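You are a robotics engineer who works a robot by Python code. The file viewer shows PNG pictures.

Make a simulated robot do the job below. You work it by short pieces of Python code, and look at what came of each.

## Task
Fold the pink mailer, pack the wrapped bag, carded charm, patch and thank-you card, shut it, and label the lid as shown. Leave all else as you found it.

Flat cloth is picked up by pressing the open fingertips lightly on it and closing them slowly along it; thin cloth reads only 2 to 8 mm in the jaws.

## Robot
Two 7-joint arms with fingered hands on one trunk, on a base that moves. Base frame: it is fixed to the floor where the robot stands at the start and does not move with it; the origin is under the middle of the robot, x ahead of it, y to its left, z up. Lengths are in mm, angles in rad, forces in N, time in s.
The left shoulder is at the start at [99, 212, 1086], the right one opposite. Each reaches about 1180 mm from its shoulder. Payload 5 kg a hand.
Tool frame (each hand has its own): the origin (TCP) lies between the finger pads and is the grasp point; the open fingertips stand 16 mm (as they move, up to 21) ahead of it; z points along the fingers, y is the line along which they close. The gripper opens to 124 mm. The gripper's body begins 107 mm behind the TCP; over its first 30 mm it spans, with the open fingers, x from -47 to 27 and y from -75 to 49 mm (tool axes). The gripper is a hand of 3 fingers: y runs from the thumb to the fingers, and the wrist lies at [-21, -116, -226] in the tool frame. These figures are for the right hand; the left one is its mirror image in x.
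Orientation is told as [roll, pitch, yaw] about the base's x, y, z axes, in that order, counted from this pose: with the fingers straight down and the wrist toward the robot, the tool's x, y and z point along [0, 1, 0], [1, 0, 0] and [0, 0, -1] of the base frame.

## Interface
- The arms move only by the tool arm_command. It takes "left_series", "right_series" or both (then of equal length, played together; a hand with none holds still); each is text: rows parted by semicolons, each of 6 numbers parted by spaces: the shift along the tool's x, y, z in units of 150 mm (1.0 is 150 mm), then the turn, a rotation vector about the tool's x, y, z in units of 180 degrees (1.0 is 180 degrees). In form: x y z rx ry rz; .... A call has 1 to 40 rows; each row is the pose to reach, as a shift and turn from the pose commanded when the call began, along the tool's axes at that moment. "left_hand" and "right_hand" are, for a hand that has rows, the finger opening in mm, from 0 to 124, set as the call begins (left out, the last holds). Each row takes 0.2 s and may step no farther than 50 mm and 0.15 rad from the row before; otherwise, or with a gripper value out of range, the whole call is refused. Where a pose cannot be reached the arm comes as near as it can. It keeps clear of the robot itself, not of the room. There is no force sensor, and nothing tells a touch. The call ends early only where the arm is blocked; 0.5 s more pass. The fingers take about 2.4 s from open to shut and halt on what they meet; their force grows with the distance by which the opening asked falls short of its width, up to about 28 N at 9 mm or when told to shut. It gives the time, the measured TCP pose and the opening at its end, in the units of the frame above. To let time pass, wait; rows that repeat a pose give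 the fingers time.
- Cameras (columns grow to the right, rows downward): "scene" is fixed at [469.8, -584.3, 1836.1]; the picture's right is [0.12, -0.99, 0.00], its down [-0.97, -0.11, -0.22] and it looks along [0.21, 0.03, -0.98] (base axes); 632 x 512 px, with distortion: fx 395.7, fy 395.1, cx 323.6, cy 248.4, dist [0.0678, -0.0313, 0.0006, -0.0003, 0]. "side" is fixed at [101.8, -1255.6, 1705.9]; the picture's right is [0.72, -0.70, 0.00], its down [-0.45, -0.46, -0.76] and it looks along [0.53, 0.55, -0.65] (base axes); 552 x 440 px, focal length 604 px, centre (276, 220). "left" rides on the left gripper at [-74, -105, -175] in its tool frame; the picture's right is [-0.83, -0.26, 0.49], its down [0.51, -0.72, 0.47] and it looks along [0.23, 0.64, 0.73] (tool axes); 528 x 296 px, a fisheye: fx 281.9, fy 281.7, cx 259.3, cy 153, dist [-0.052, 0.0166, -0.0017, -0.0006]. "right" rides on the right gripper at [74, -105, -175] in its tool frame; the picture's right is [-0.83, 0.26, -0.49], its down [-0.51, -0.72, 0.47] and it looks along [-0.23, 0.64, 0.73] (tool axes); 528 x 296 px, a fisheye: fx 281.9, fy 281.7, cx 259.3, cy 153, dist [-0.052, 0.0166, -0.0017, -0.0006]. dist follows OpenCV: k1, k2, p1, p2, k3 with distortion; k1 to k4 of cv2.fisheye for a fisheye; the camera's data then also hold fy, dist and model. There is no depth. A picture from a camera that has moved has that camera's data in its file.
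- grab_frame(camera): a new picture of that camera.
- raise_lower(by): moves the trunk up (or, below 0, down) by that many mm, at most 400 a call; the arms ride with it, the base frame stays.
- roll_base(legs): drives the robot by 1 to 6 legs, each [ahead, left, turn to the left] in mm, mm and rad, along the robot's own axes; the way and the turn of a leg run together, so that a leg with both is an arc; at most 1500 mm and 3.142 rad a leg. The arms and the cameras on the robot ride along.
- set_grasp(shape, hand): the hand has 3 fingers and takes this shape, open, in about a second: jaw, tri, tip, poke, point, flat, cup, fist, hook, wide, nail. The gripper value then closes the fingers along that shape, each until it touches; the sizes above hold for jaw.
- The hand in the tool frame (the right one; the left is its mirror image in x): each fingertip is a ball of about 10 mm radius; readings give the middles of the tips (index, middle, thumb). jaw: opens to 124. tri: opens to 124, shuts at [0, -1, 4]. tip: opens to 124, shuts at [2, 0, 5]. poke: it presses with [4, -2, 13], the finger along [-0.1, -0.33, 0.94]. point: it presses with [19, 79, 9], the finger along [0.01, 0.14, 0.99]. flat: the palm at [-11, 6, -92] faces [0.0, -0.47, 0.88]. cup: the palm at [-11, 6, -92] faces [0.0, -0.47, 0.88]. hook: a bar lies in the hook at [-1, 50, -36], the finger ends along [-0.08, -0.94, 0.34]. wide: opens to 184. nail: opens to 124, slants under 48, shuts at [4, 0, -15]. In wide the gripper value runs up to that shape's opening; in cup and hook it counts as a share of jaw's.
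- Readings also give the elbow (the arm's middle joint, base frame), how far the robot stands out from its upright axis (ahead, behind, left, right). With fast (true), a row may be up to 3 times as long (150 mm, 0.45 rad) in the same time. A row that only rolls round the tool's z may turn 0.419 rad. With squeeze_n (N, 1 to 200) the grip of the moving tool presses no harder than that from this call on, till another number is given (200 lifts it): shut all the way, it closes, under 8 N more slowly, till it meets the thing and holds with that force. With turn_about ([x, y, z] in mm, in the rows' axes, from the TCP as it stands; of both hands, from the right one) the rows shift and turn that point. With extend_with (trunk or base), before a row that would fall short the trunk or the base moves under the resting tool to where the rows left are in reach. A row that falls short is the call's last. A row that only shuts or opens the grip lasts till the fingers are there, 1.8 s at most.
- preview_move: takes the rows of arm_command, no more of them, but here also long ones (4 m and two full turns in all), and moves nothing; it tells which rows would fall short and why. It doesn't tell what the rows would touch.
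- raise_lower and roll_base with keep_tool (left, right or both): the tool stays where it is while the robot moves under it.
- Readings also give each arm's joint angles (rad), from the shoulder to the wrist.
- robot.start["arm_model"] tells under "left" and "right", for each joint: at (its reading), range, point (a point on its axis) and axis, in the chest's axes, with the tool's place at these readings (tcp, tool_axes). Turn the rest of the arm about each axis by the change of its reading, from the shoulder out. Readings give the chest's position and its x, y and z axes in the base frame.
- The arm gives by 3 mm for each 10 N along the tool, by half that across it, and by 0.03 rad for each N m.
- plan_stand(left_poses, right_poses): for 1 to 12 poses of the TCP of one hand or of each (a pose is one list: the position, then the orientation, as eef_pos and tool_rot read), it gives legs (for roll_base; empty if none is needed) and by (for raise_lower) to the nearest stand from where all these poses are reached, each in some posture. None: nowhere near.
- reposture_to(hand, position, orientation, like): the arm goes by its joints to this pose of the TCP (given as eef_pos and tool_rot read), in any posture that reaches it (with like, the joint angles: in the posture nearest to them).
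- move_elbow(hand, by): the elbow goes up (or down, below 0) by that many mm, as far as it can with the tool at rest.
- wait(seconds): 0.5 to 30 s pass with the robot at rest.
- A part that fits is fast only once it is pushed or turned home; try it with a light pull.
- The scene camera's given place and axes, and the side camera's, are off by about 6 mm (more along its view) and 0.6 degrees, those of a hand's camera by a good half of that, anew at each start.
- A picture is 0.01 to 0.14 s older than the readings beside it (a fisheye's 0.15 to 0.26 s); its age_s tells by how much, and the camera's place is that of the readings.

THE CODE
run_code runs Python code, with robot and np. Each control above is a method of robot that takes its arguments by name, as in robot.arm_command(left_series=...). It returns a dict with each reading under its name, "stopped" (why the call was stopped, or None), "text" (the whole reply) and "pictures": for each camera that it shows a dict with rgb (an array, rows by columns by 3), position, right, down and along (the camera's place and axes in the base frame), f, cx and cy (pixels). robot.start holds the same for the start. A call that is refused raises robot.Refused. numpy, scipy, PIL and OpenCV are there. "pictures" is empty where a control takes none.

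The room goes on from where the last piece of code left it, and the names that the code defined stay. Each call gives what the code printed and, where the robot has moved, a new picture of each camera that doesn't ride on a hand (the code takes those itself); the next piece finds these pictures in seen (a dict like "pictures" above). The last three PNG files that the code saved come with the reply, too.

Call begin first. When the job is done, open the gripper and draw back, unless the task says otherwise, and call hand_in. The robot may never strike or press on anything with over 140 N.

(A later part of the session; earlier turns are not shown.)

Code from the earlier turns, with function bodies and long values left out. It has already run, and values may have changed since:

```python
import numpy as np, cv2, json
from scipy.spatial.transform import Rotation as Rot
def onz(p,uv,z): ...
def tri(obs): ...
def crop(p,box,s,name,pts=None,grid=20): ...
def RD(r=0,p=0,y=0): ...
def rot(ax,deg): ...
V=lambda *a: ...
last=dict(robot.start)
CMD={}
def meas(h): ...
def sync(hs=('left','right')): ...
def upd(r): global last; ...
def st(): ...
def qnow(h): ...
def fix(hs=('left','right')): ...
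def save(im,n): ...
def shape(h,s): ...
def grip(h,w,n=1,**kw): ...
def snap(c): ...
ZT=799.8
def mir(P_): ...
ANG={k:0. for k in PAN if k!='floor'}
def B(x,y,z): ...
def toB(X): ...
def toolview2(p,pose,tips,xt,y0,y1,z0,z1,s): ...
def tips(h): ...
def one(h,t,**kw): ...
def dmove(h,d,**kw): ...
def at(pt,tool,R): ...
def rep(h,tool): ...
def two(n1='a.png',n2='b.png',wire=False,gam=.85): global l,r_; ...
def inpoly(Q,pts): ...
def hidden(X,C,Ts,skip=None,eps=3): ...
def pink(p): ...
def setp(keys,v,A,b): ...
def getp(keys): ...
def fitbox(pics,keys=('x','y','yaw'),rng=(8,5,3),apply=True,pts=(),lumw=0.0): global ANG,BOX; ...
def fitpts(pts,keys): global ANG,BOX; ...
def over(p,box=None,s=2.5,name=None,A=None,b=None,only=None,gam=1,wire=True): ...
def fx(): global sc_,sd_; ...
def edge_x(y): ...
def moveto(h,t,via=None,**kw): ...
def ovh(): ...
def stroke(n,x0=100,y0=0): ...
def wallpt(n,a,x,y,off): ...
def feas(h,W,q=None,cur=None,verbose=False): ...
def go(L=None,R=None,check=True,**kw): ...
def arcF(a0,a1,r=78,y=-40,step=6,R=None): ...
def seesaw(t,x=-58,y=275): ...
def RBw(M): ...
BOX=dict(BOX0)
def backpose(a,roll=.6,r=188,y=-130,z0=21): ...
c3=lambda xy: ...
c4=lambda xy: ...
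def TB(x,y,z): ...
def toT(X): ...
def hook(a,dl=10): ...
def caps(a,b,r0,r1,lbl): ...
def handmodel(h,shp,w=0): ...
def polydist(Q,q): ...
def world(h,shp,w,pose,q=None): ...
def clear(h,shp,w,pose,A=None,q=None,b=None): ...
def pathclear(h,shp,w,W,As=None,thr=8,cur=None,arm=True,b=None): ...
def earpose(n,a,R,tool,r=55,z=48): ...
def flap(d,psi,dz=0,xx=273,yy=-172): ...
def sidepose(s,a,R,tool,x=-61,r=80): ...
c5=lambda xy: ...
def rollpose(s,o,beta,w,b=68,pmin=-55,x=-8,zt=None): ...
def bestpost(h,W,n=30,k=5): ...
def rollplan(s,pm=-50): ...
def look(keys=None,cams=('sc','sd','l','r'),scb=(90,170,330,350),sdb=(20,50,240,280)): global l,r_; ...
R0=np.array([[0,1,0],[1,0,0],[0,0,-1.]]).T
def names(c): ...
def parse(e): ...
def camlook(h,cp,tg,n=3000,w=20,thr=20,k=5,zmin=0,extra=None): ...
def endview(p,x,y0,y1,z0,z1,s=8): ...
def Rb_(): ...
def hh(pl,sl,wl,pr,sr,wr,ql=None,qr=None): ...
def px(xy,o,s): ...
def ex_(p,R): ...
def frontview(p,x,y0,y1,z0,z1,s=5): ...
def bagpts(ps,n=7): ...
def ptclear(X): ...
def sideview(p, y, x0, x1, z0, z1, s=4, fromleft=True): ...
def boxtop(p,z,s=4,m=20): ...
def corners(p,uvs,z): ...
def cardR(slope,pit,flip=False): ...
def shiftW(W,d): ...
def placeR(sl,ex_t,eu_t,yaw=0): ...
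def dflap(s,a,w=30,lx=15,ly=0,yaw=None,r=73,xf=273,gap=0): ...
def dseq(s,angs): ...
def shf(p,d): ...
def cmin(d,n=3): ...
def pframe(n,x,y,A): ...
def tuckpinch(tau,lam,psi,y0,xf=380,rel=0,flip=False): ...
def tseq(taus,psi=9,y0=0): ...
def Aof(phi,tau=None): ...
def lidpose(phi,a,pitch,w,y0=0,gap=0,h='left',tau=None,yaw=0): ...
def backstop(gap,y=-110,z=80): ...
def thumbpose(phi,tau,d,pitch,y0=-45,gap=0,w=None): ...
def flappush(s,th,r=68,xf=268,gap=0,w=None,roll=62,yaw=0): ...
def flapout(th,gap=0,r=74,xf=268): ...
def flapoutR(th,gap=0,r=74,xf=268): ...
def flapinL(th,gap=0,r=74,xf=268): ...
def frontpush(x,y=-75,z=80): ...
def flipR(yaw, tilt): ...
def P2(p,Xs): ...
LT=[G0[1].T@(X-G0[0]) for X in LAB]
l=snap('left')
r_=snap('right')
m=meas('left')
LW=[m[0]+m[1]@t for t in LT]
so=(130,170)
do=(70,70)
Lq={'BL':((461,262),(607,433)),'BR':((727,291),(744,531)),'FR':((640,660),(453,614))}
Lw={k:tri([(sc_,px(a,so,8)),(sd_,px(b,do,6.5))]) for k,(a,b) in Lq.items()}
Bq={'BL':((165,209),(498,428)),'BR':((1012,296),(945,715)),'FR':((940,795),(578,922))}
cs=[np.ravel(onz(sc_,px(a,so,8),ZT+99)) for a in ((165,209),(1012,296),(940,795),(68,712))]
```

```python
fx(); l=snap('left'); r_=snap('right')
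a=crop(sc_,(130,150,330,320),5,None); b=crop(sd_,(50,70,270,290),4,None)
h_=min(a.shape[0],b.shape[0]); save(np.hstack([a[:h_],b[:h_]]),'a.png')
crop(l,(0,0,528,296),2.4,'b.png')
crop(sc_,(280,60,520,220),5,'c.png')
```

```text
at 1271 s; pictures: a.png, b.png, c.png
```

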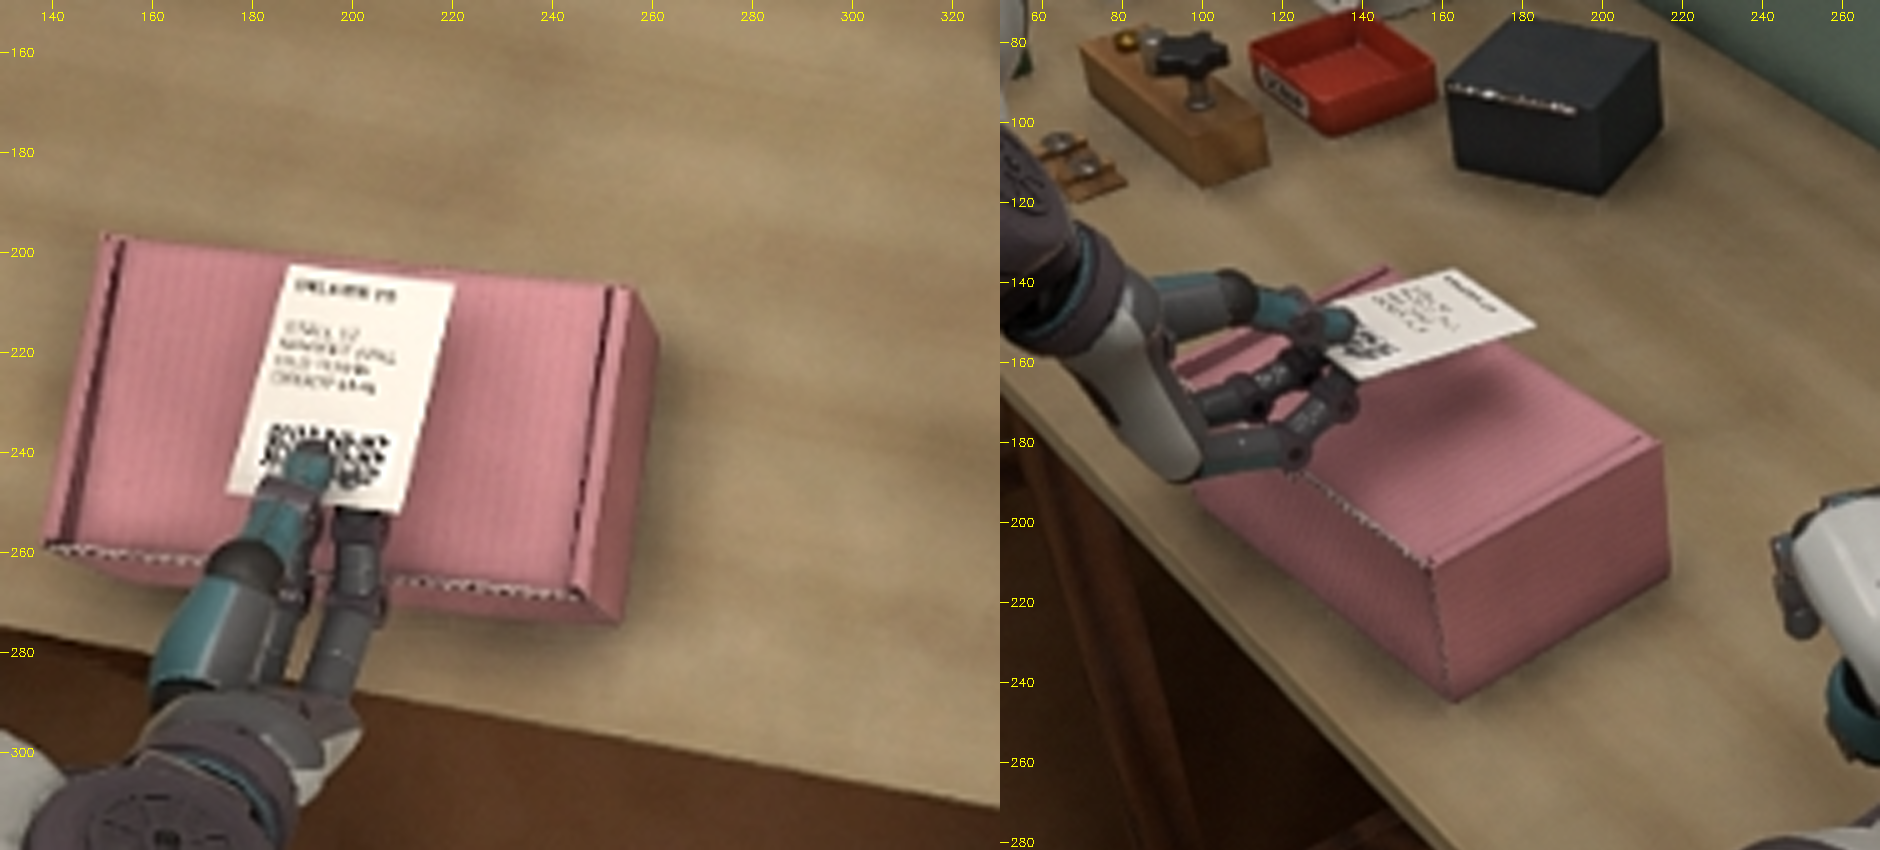

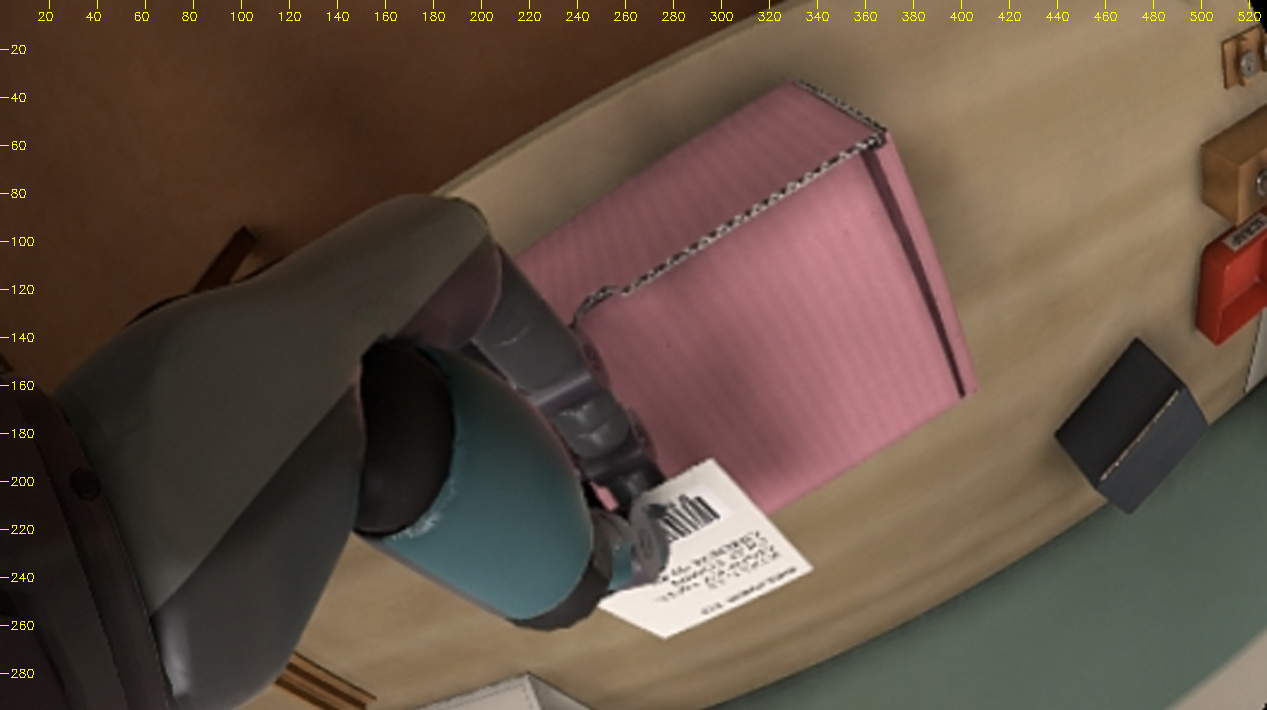

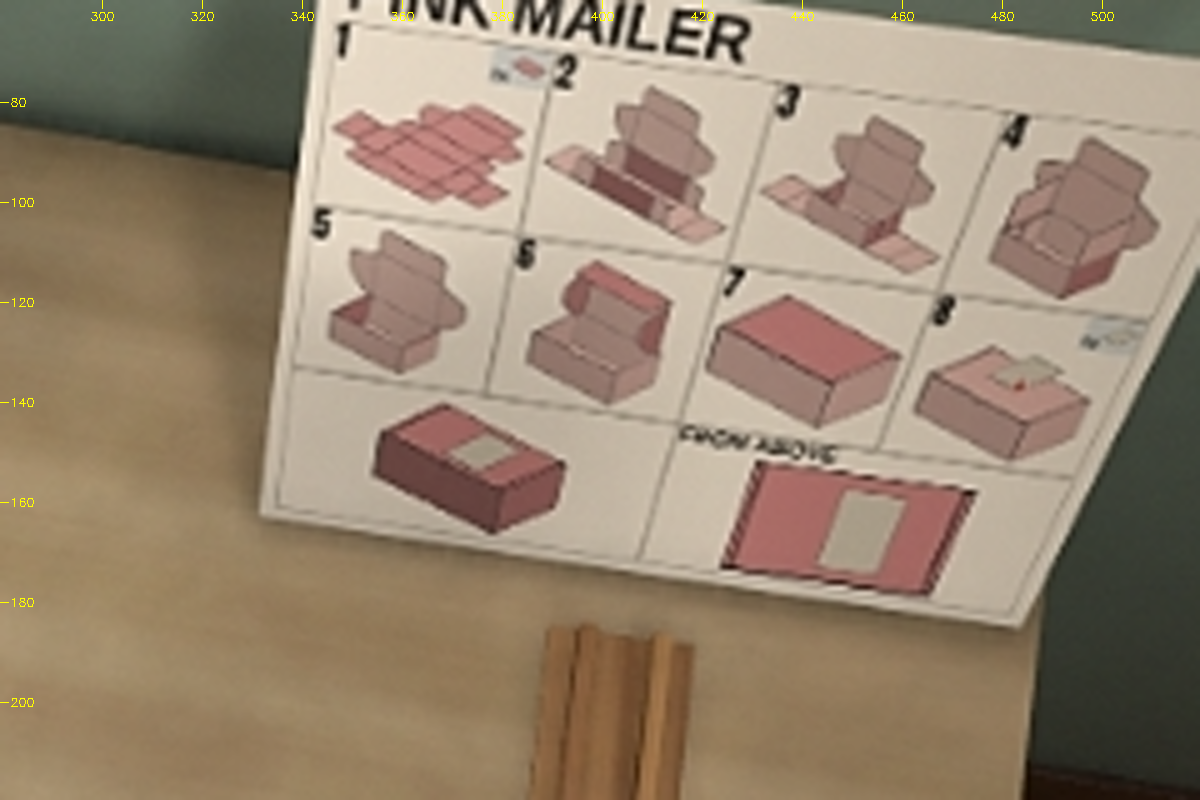

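```python
FARt=V(4.3,-8.4,106.3)
def labpose(tilt,xe=57.6,ze=98.2,y=-19.7,yaw=0.9):
    R=flipR(yaw,tilt); return (B(xe,y,ze)-R@FARt,R)
for t in (16,18,20,22,24,26,28):
    p=labpose(t); print(t,toB(p[0]).round(1),cmin(clear('left','jaw',0,p),3), cmin(clear('left','jaw',20,shf(p,-10*p[1][:,1])),2))
for rpy in [(0,-35,65),(0,-25,90),(0,-15,90),(0,0,90),(0,-20,110),(0,-30,100),(0,10,90)]:
    R=RD(*rpy); tip=B(50+3.4,-19.7,98+2.7+9.4); pos=tip-R@V(4.5,3.2,5.5)
    print(rpy, R[:,2].round(2), hh(labpose(22),'jaw',20,(pos,R),'poke',0), cmin(clear('right','poke',0,(pos,R)),3))
```

```text
16 [-46.9 -15.2 119.4] [('middle2', 'F', -11.8), ('middle2', 'tuck', -6.6), ('middle2', 'lid', -6.6)] [('middle2', 'F', -11.1), ('middle2', 'tuck', -5.6)]
18 [-46.1 -15.2 123.1] [('middle2', 'F', -10.6), ('middle2', 'tuck', -3.1), ('middle2', 'lid', -3.1)] [('middle2', 'F', -8.4), ('middle2', 'tuck', -1.5)]
20 [-45.2 -15.2 126.7] [('middle2', 'F', -6.0), ('middle2', 'tuck', 1.1), ('middle2', 'lid', 1.1)] [('middle2', 'F', -3.8), ('middle1', 'F', 2.6)]
22 [-44.1 -15.2 130.2] [('middle2', 'F', -1.2), ('middle1', 'F', 4.3), ('middle2', 'tuck', 5.5)] [('middle2', 'F', 0.9), ('middle1', 'F', 4.7)]
24 [-42.9 -15.2 133.8] [('middle2', 'F', 3.3), ('middle1', 'F', 6.7), ('middle2', 'tuck', 10.0)] [('middle2', 'F', 5.2), ('middle1', 'F', 7.9)]
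26 [-41.6 -15.2 137.2] [('middle2', 'F', 7.7), ('middle1', 'F', 10.0), ('middle2', 'tuck', 14.6)] [('middle2', 'F', 9.8), ('middle1', 'F', 11.6)]
28 [-40.2 -15.2 140.7] [('middle2', 'F', 12.2), ('middle1', 'F', 13.9), ('middle2', 'tuck', 19.1)] [('middle2', 'F', 14.4), ('middle1', 'F', 15.8)]
(0, -35, 65) [ 0.2  0.5 -0.8] (np.float64(49.53010221516921), 'thumbtip', 'thumb2') [('indextip', 'lid', 4.1), ('indextip', 'B', 14.2), ('index2', 'lid', 18.1)]
(0, -25, 90) [ 0.   0.4 -0.9] (np.float64(59.72023737587081), 'thumbtip', 'thumb2') [('indextip', 'lid', 3.4), ('indextip', 'B', 15.0), ('index2', 'lid', 17.6)]
(0, -15, 90) [ 0.   0.3 -1. ] (np.float64(57.86045535637939), 'thumbtip', 'thumb2') [('indextip', 'lid', 2.6), ('indextip', 'B', 14.6), ('index2', 'lid', 16.7)]
(0, 0, 90) [ 0.  0. -1.] (np.float64(55.83517506750934), 'thumbtip', 'thumb2') [('indextip', 'lid', 1.3), ('indextip', 'B', 14.0), ('index2', 'lid', 14.3)]
(0, -20, 110) [-0.1  0.3 -0.9] (np.float64(61.57206512737105), 'thumbtip', 'index1') [('indextip', 'lid', 3.1), ('indextip', 'B', 16.3), ('index2', 'lid', 17.3)]
(0, -30, 100) [-0.1  0.5 -0.9] (np.float64(64.08261521684797), 'thumbtip', 'thumbtip') [('indextip', 'lid', 3.8), ('indextip', 'B', 15.9), ('index2', 'lid', 18.0)]
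(0, 10, 90) [-0.  -0.2 -1. ] (np.float64(55.08706495452867), 'thumbtip', 'thumb2') [('indextip', 'lid', 0.5), ('index2', 'lid', 12.3), ('indextip', 'B', 13.6)]
at 1271 s; pictures: none, as the robot has not moved
```

```python
shape('right','poke'); sync(['right']); grip('right',0,n=2)
upd(robot.wait(seconds=0.5)); sync(['right'])
print(np.round(last['right_fingertips'],1))
RP=RD(0,-25,90)
def pin(x,y,z,R=None):
    R=RP if R is None else R
    return (B(x,y,z)-R@V(*last['right_fingertips'][0]),R)
W_R=[(CMD['right'][0]+V(0,0,60),CMD['right'][1]),pin(54,-110,200),pin(56,-40,160)]
print(pathclear('right','poke',0,W_R))
go(L=[labpose(25,ze=125),labpose(25,ze=111)])
go(R=W_R)
upd(robot.wait(seconds=0.5)); st()
print(last['left_elbow'],last['right_elbow'])
fx(); l=snap('left'); r_=snap('right')
def labpts():
    p,R=meas('left'); return np.array([p+R@v for v in [V(-34,-8.4,106.3),V(42.6,-8.4,106.3),V(42,0.2,-9),V(-34.7,0,-9)]])
a=crop(sc_,(130,150,330,320),5,None,pts=P2(sc_,labpts())); b=crop(sd_,(50,70,270,290),4,None,pts=P2(sd_,labpts()))
h_=min(a.shape[0],b.shape[0]); save(np.hstack([a[:h_],b[:h_]]),'a.png')
crop(l,(0,0,528,296),2.4,'b.png',pts=P2(l,labpts())); crop(r_,(0,0,528,296),2.4,'c.png',pts=P2(r_,labpts()))
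```

```text
[[  5.2   1.6   3.8]
 [-13.2  -4.3 -56.7]
 [  9.4  -4.7 -50.2]]
right clear: 
None
Traceback (most recent call last):
  File "code246", line 12, in <module>
    upd(robot.wait(seconds=0.5)); st()
                                  ~~^^
  File "code4", line 25, in st
    p,R=meas(h); print(h,p,np.degrees(rpy(R)),'w',last[h+'_width'],last[h+'_shape'],'err',p-CMD[h][0],round(np.degrees(np.linalg.norm(Rot.from_matrix(R@CMD[h][1].T).as_rotvec())),1))
                                      ~~~^^^
TypeError: 'tuple' object is not callable
at 1278 s; pictures: scene, side
```

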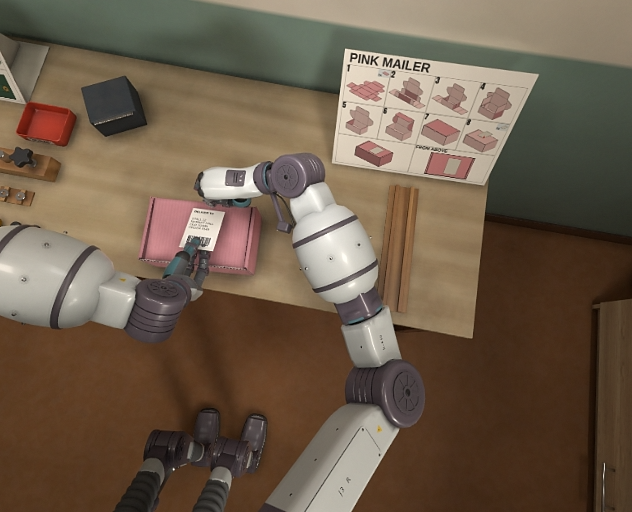

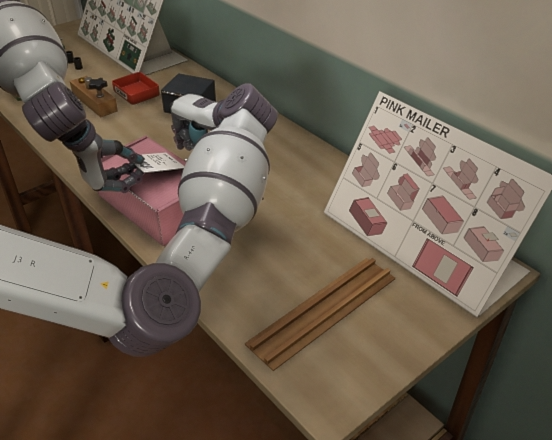

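```python
def rpy(R): return Rot.from_matrix(R@R0.T).as_euler('xyz')
print(np.degrees(rpy(RD(0,-25,90))))
st()
print(last['left_elbow'],last['right_elbow'])
fx(); l=snap('left'); r_=snap('right')
def labpts():
    p,R=meas('left'); return np.array([p+R@v for v in [V(-34,-8.4,106.3),V(42.6,-8.4,106.3),V(42,0.2,-9),V(-34.7,0,-9)]])
def show(pts=None,sc=(130,150,330,320),sd=(50,70,270,290)):
    global l,r_
    fx(); l=snap('left'); r_=snap('right')
    f=lambda p: None if pts is None else P2(p,pts)
    a=crop(sc_,sc,5,None,pts=f(sc_)); b=crop(sd_,sd,4,None,pts=f(sd_))
    h_=min(a.shape[0],b.shape[0]); save(np.hstack([a[:h_],b[:h_]]),'a.png')
    crop(l,(0,0,528,296),2.8,'b.png',pts=f(l)); crop(r_,(0,0,528,296),2.8,'c.png',pts=f(r_))
show(labpts())
print([toB(x).round(1) for x in labpts()])
```

```text
[ -0. -25.  90.]
left [ 635.  -274.2  947.1] [  -0.2   64.9 -179.4] w 0.2 jaw err [-1.6  0.3 -1. ] 0.2
right [ 741.  -302.1  963. ] [  0.1 -25.   90.1] w 0.0 poke err [ 0.5 -1.5  0.4] 0.1
t 1278.1 stopped None
[525.0, 120.6, 1297.2] [379.4, -709.9, 1032.9]
[array([ 56.1,  18.7, 109.9]), array([ 55.8, -57.9, 109.8]), array([-52.3, -56.9, 150.9]), array([-51.9,  19.8, 151.2])]
at 1278 s; pictures: a.png, b.png, c.png
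```

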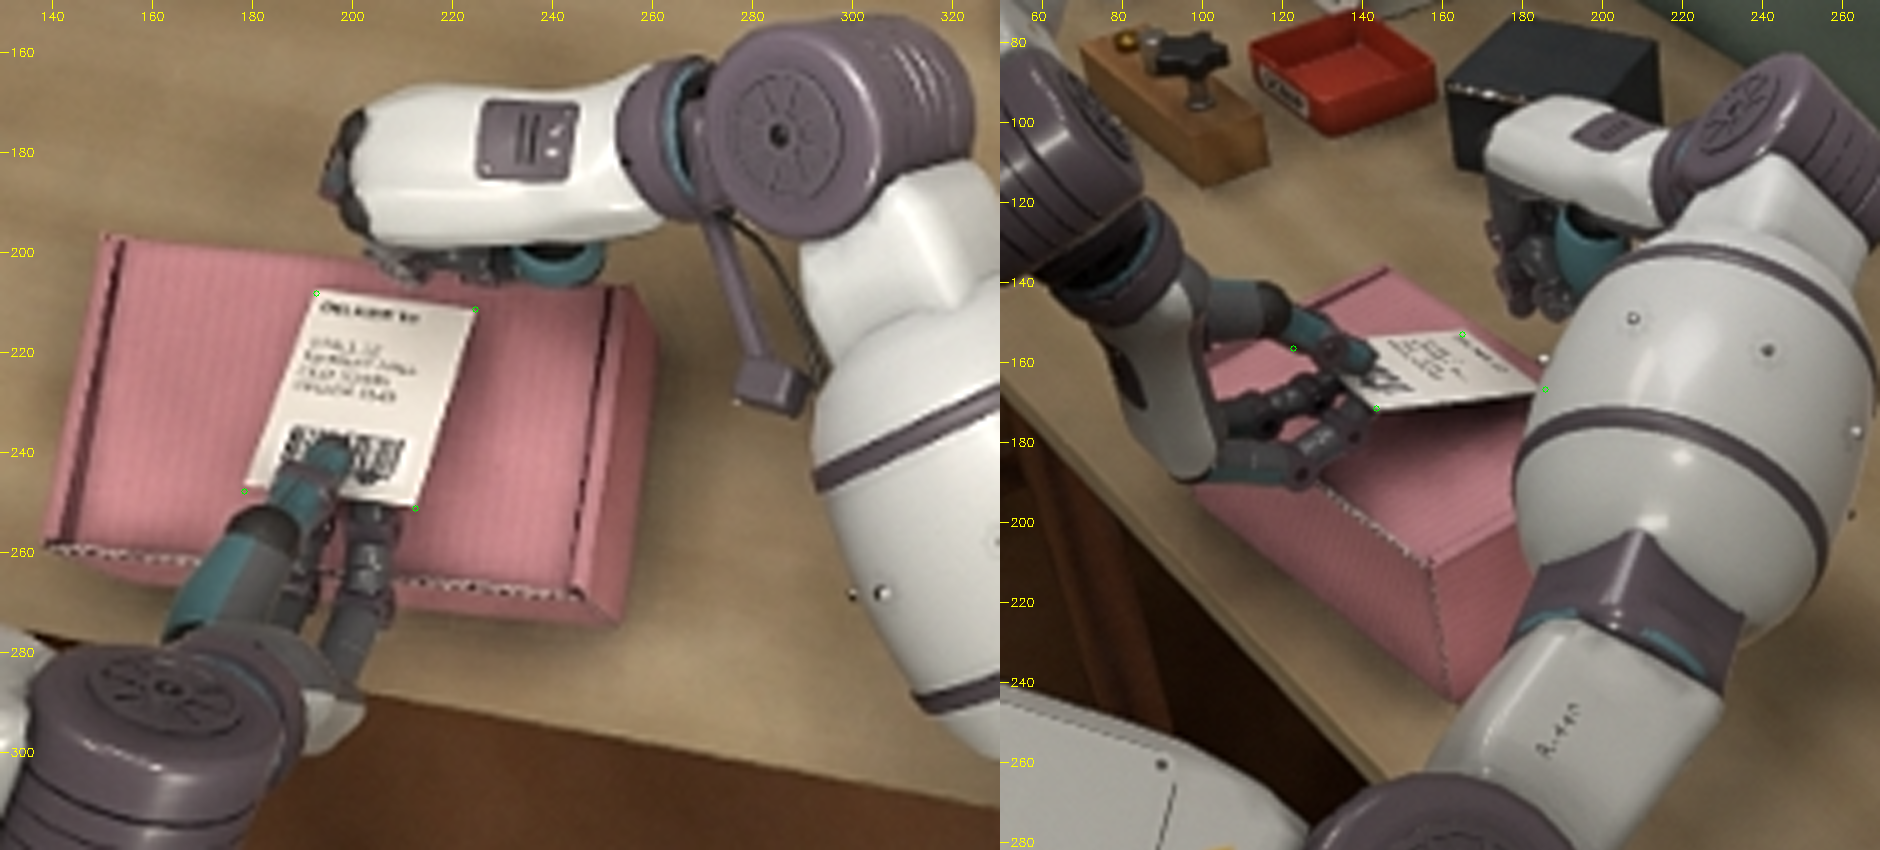

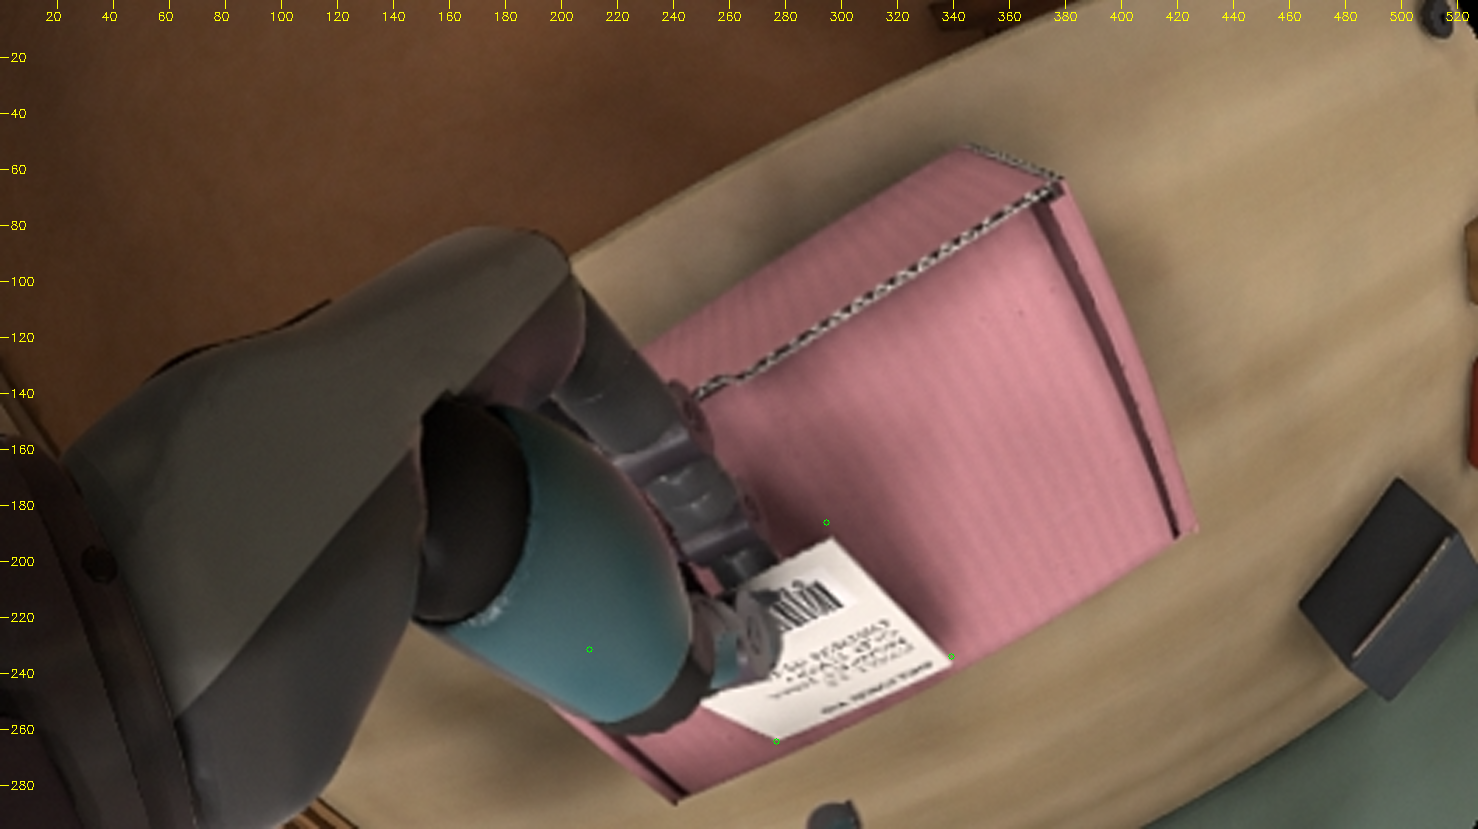

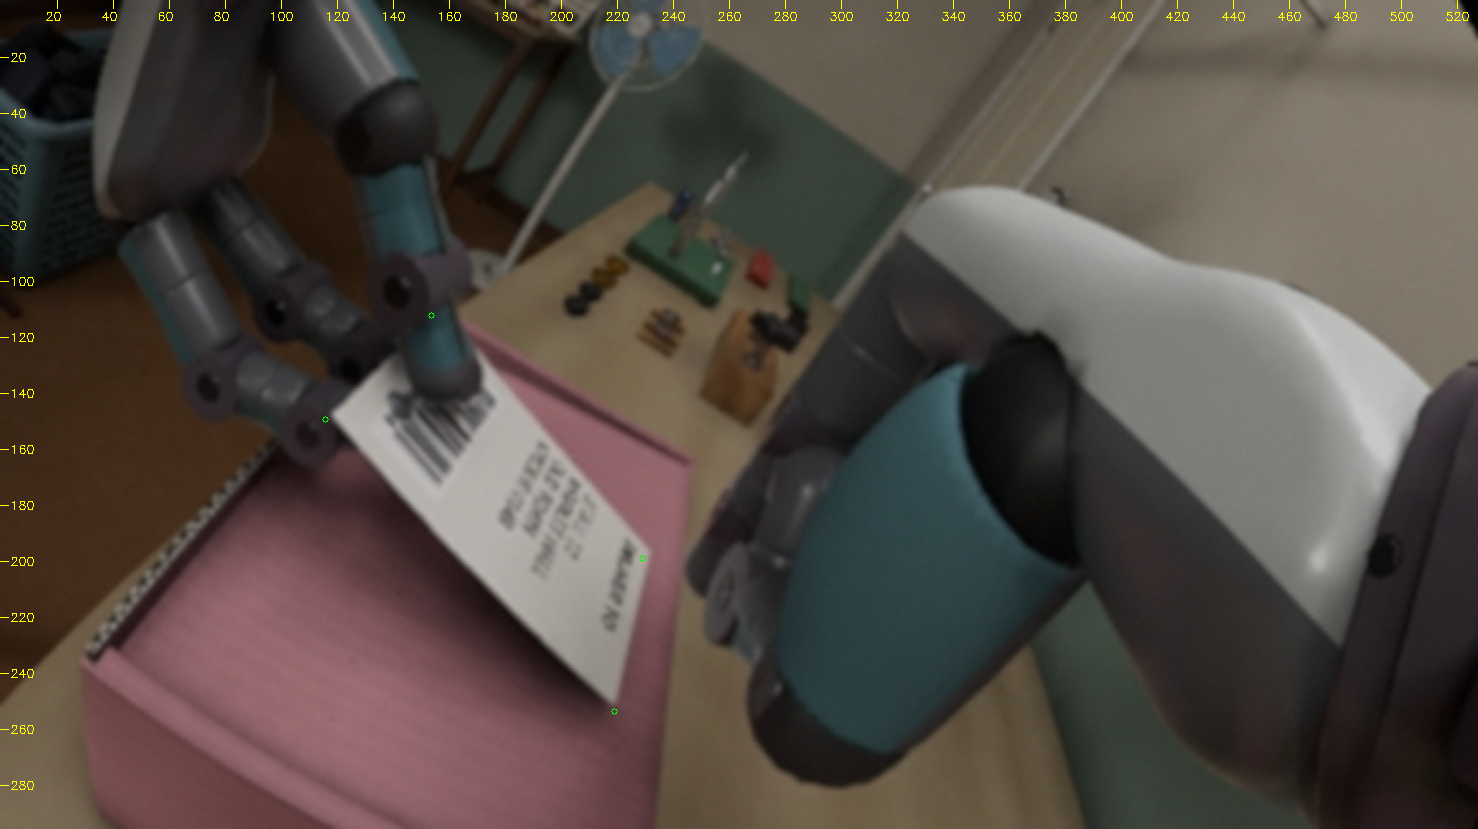

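```python
q_=lambda x,y:(x/2.8-.5,y/2.8-.5); s_=lambda x,y:(130+x/5-.5,150+y/5-.5)
obs={'BL':[(l,q_(954,665)),(r_,q_(651,553)),(sc_,s_(316,290))],
 'BR':[(l,q_(778,740)),(r_,q_(615,708)),(sc_,s_(477,309))],
 'FL':[(l,q_(832,537)),(sc_,s_(243,485))],
 'FR':[(r_,q_(329,413)),(sc_,s_(416,507)),(sd_,(50+376/4-.5,70+409/4-.5))],
 'boxBL':[(l,q_(1198,530)),(r_,q_(697,462)),(sc_,s_(105,232)),(sd_,(50+388/4-.5,70+265/4-.5))],
 'boxBR':[(l,q_(676,806)),(sc_,s_(630,287))],
 'boxFL':[(l,q_(1065,178)),(sc_,s_(42,545))],
 'boxFR':[(r_,q_(82,660)),(sc_,s_(590,597)),(sd_,(50+432/4-.5,70+567/4-.5))]}
for k,o in obs.items():
    t_=tri(o); X=t_[0] if isinstance(t_,tuple) else t_
    print(k,toB(X).round(1), t_[1:] if isinstance(t_,tuple) else '')
```

```text
BL [ 57.   18.3 113.7] ([0.2, 0.5, 0.5],)
BR [ 55.7 -57.6 109.8] ([0.4, 0.7, 0.9],)
FL [-49.7  19.6 154.7] ([0.1, 0.1],)
FR [-52.3 -57.2 152. ] ([1.1, 0.5, 1.0],)
boxBL [ 80.4 129.6  97.7] ([0.2, 1.4, 0.3, 1.8],)
boxBR [  79.1 -126.9   99.2] ([1.6, 1.6],)
boxFL [-76.3 130.2  96.4] ([0.1, 0.1],)
boxFR [ -77.5 -128.9  100.4] ([1.9, 1.1, 0.9],)
at 1278 s; pictures: none, as the robot has not moved
```

```python
pL,RL=meas('left')
FARt=RL.T@(B(56.35,-19.65,111.75)-pL); print(FARt)
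ax_=B(56,-19.6,111.7)-B(-51,-18.8,153.3); ax_/=np.linalg.norm(ax_)
RL2=Rot.from_rotvec(-np.radians(2.3)*ax_).as_matrix()@RL
RL2=rot('z',0.3)@RL2
def labp2(ze,xe=59.0,y=-18.7): return (B(xe,y,ze)-RL2@FARt,RL2)
print(cmin(clear('left','jaw',0,labp2(98)),3))
sync()
go(L=[labp2(104)],R=[pin(55,-19,135)])
upd(robot.wait(seconds=0.5)); st()
p,R=meas('left'); print(toB(p+R@FARt).round(1), toB(tips('right')[0]).round(1))
fix()
upd(robot.wait(seconds=0.5))
p,R=meas('left'); print(toB(p+R@FARt).round(1), toB(tips('right')[0]).round(1))
go(L=[labp2(98.3)],R=[pin(55,-19,120)],ds=3)
upd(robot.wait(seconds=0.5)); st()
p,R=meas('left'); print(toB(p+R@FARt).round(1), toB(tips('right')[0]).round(1))
show(np.array([B(59,19.6,98),B(59,-57,98)]))
```

```text
[  4.3 -10.3 105.9]
[('middle2', 'F', 3.6), ('middle1', 'F', 6.4), ('middle2', 'tuck', 10.7)]
left [ 638.1 -274.1  939.2] [   4.8   65.  -174. ] w 0.1 jaw err [ 0.5 -0.2 -0. ] 0.3
right [ 739.1 -280.3  937. ] [ -0.  -24.9  90.2] w 0.0 poke err [-0.  -0.7 -0.6] 0.2
t 1279.5 stopped None
[ 59.6 -19.3 104.3] [ 55.  -19.7 134.4]
[ 59.1 -18.7 103.4] [ 55.2 -19.6 135.7]
left [ 637.7 -275.3  932.8] [   4.7   64.5 -173.7] w 0.1 jaw err [ 0.1 -1.4 -0.7] 0.4
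right [ 739.4 -276.9  923.7] [ -0.  -24.9  90.2] w 0.0 poke err [0.3 2.7 1.1] 0.2
t 1282.4 stopped None
[ 58.9 -19.8  97. ] [ 55.3 -16.3 121.1]
at 1282 s; pictures: scene, side, a.png, b.png, c.png
```

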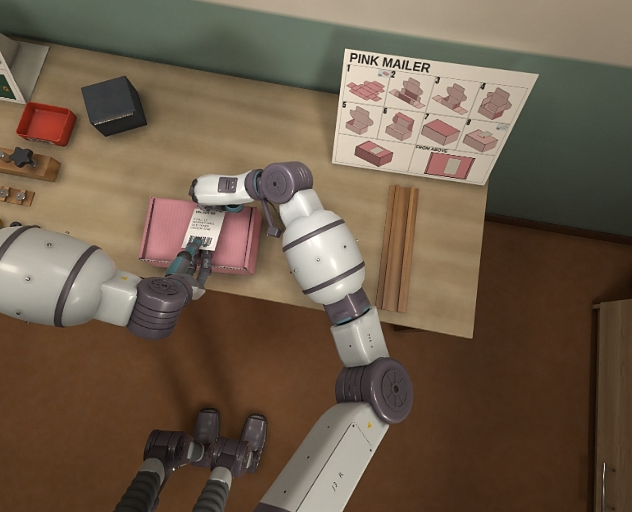

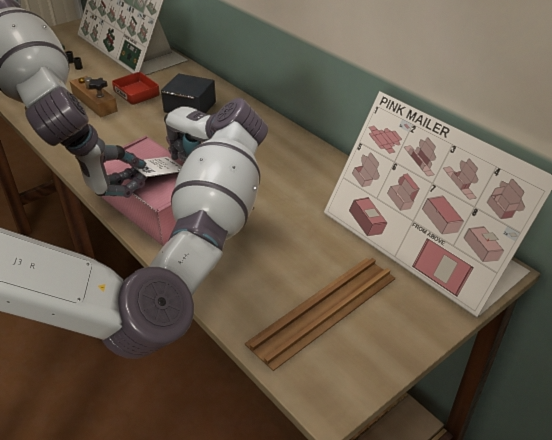

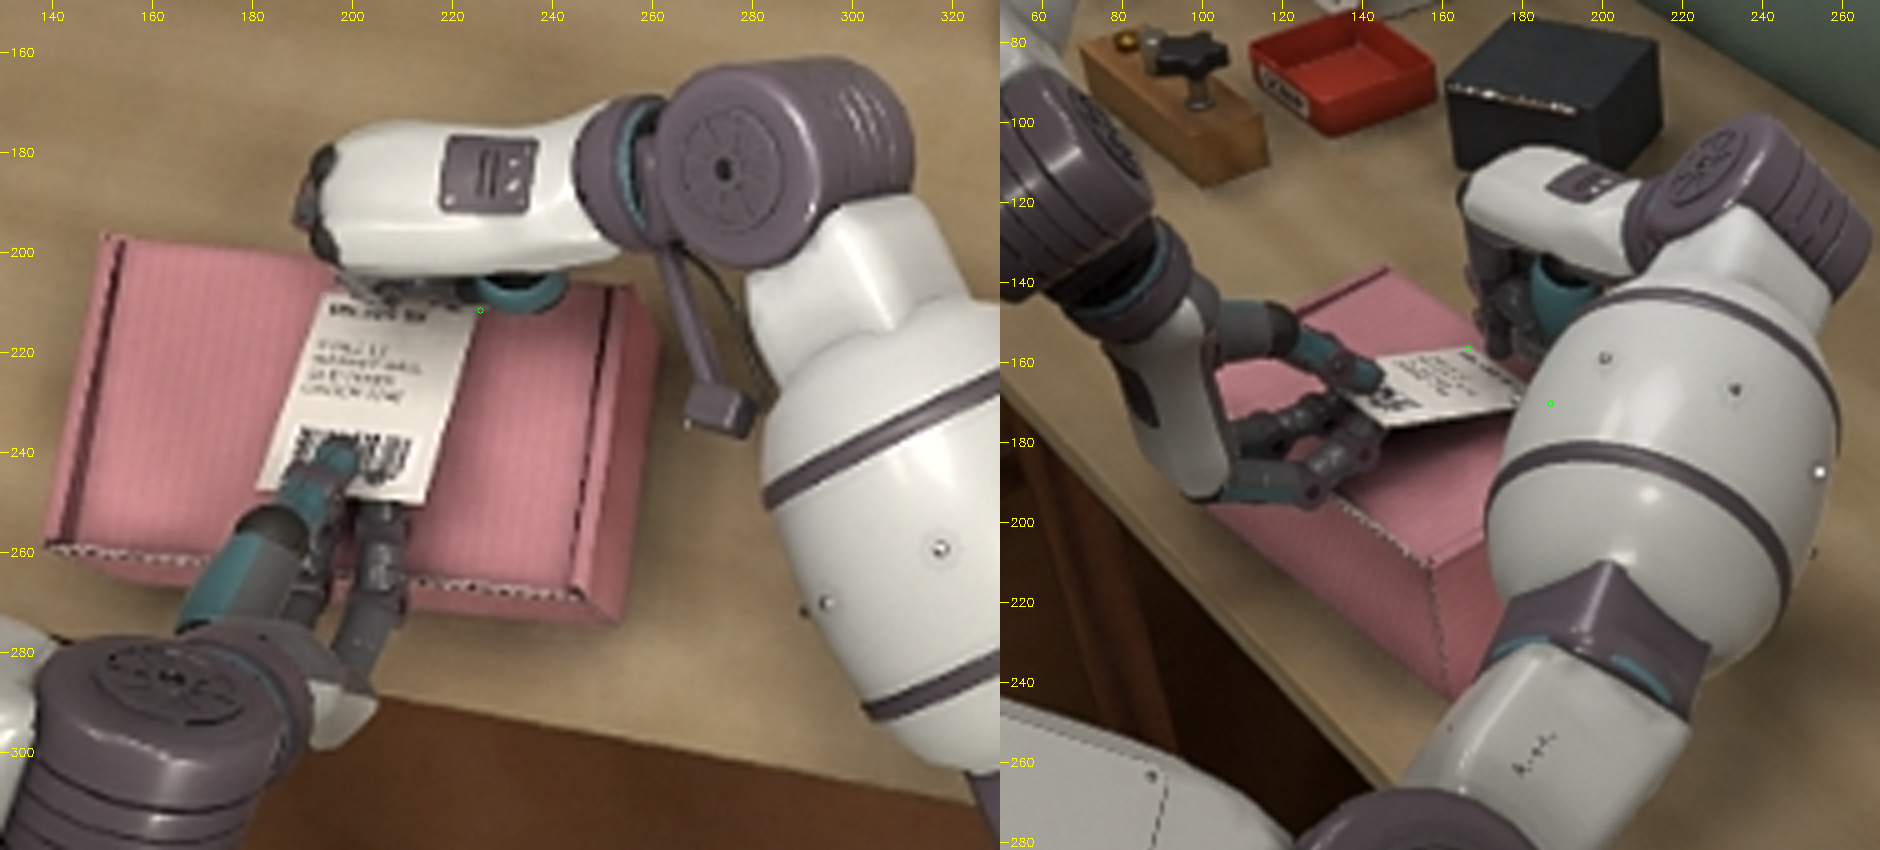

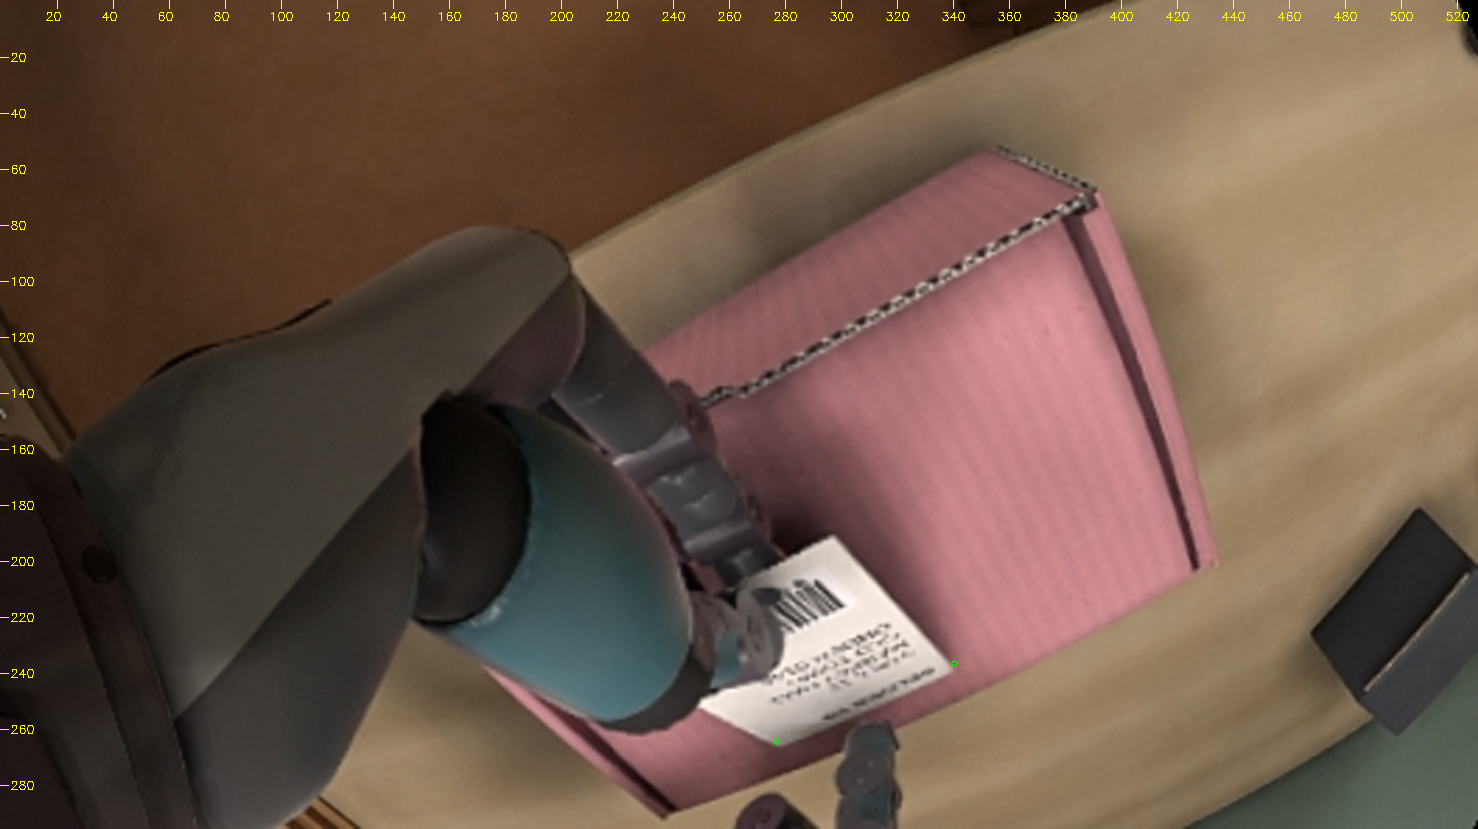

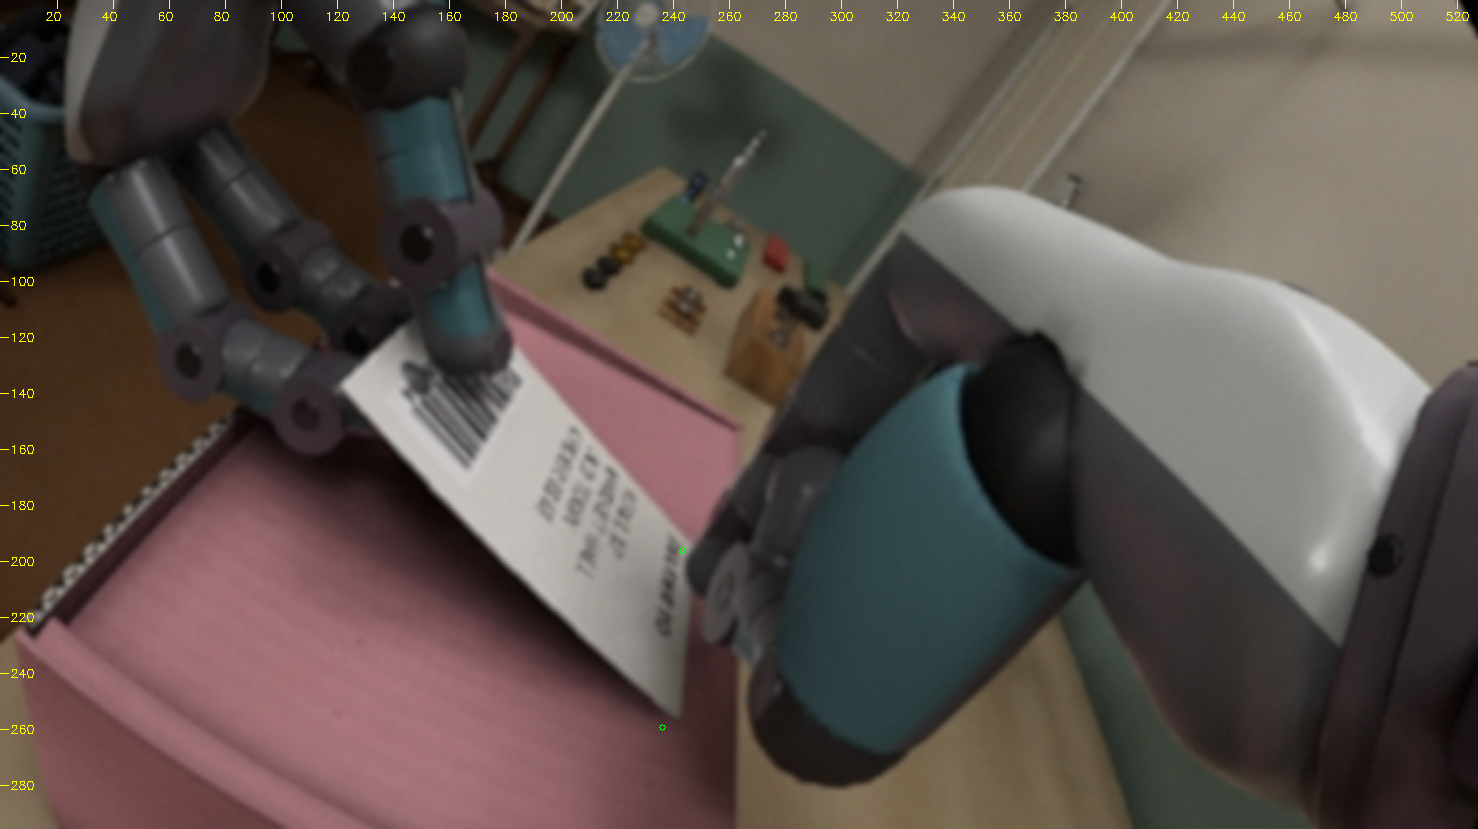

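```python
obs={'BL':[(l,q_(955,671)),(r_,q_(697,549)),(sc_,s_(323,292))],
 'BR':[(l,q_(778,746)),(r_,q_(681,718))],
 'FL':[(l,q_(834,535)),(sc_,s_(256,486))],
 'FR':[(r_,q_(338,386)),(sc_,s_(424,506))],
 'boxBL':[(l,q_(1217,566)),(r_,q_(742,429)),(sc_,s_(105,232))],
 'boxBR':[(l,q_(667,819)),(sc_,s_(630,287))]}
for k,o in obs.items():
    t_=tri(o); print(k,toB(t_[0]).round(1), t_[1:])
a=crop(l,(250,200,370,296),8,None,pts=P2(l,tips('right')[:1])); b=crop(r_,(180,170,300,266),8,None,pts=P2(r_,tips('right')[:1]))
save(np.hstack([a,np.clip((b/255.)**.7*255,0,255).astype(np.uint8)]),'a.png')
```

```text
BL [ 60.9  19.  101. ] ([0.7, 1.7, 1.1],)
BR [ 60.3 -56.3 101.6] ([1.6, 1.6],)
FL [-46.7  19.9 138.6] ([0.1, 0.1],)
FR [-46.7 -55.7 137.7] ([1.9, 1.9],)
boxBL [ 80.6 128.4  99.7] ([0.5, 0.7, 1.0],)
boxBR [  79.2 -126.9   99.5] ([1.8, 1.8],)
at 1282 s; pictures: a.png
```

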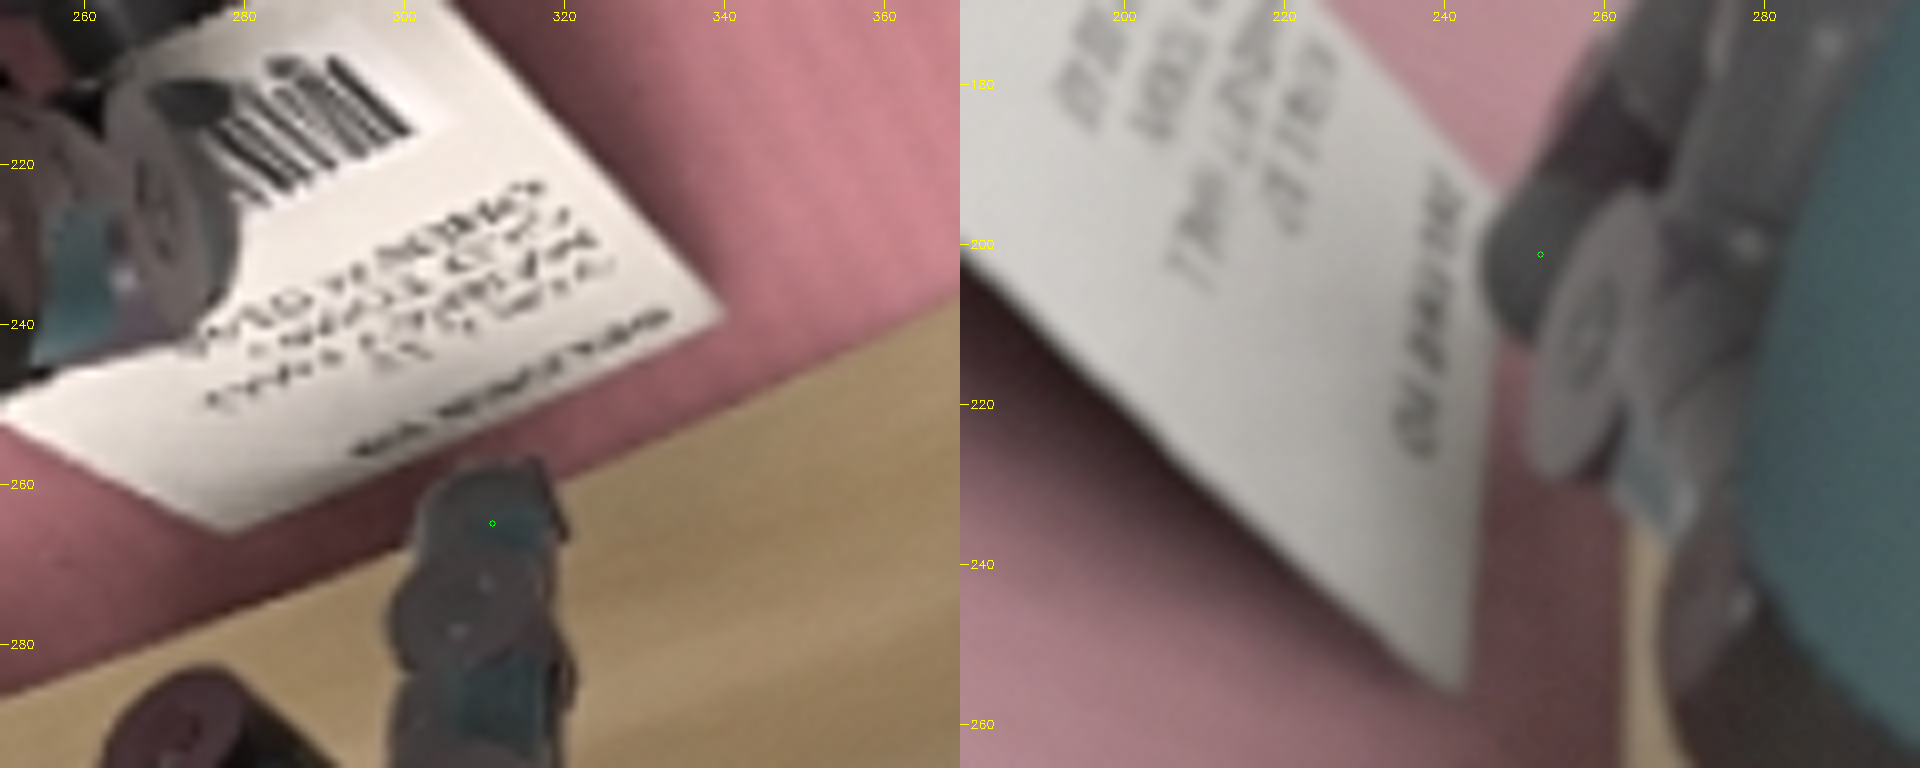

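```python
sync(['right'])
go(R=[pin(55,-18.5,115),pin(55,-18.5,110.8)],ds=2.5)
upd(robot.wait(seconds=0.5)); st()
print(toB(tips('right')[0]).round(1), last['right_fingertips'][0])
show()
a=crop(l,(250,200,370,296),8,None,pts=P2(l,tips('right')[:1])); b=crop(r_,(180,170,300,266),8,None,pts=P2(r_,tips('right')[:1]))
save(np.hstack([a,np.clip((b/255.)**.7*255,0,255).astype(np.uint8)]),'b.png')
```

```text
left [ 637.7 -275.3  932.9] [   4.8   64.5 -173.7] w 0.1 jaw err [ 0.1 -1.4 -0.6] 0.4
right [ 738.3 -279.9  914.4] [  0.1 -25.1  89.6] w 0.0 poke err [-0.8 -0.8  1. ] 0.4
t 1284.2 stopped None
[ 54.2 -19.3 111.8] [5.2, 1.6, 3.8]
at 1284 s; pictures: scene, side, a.png, c.png, b.png
```

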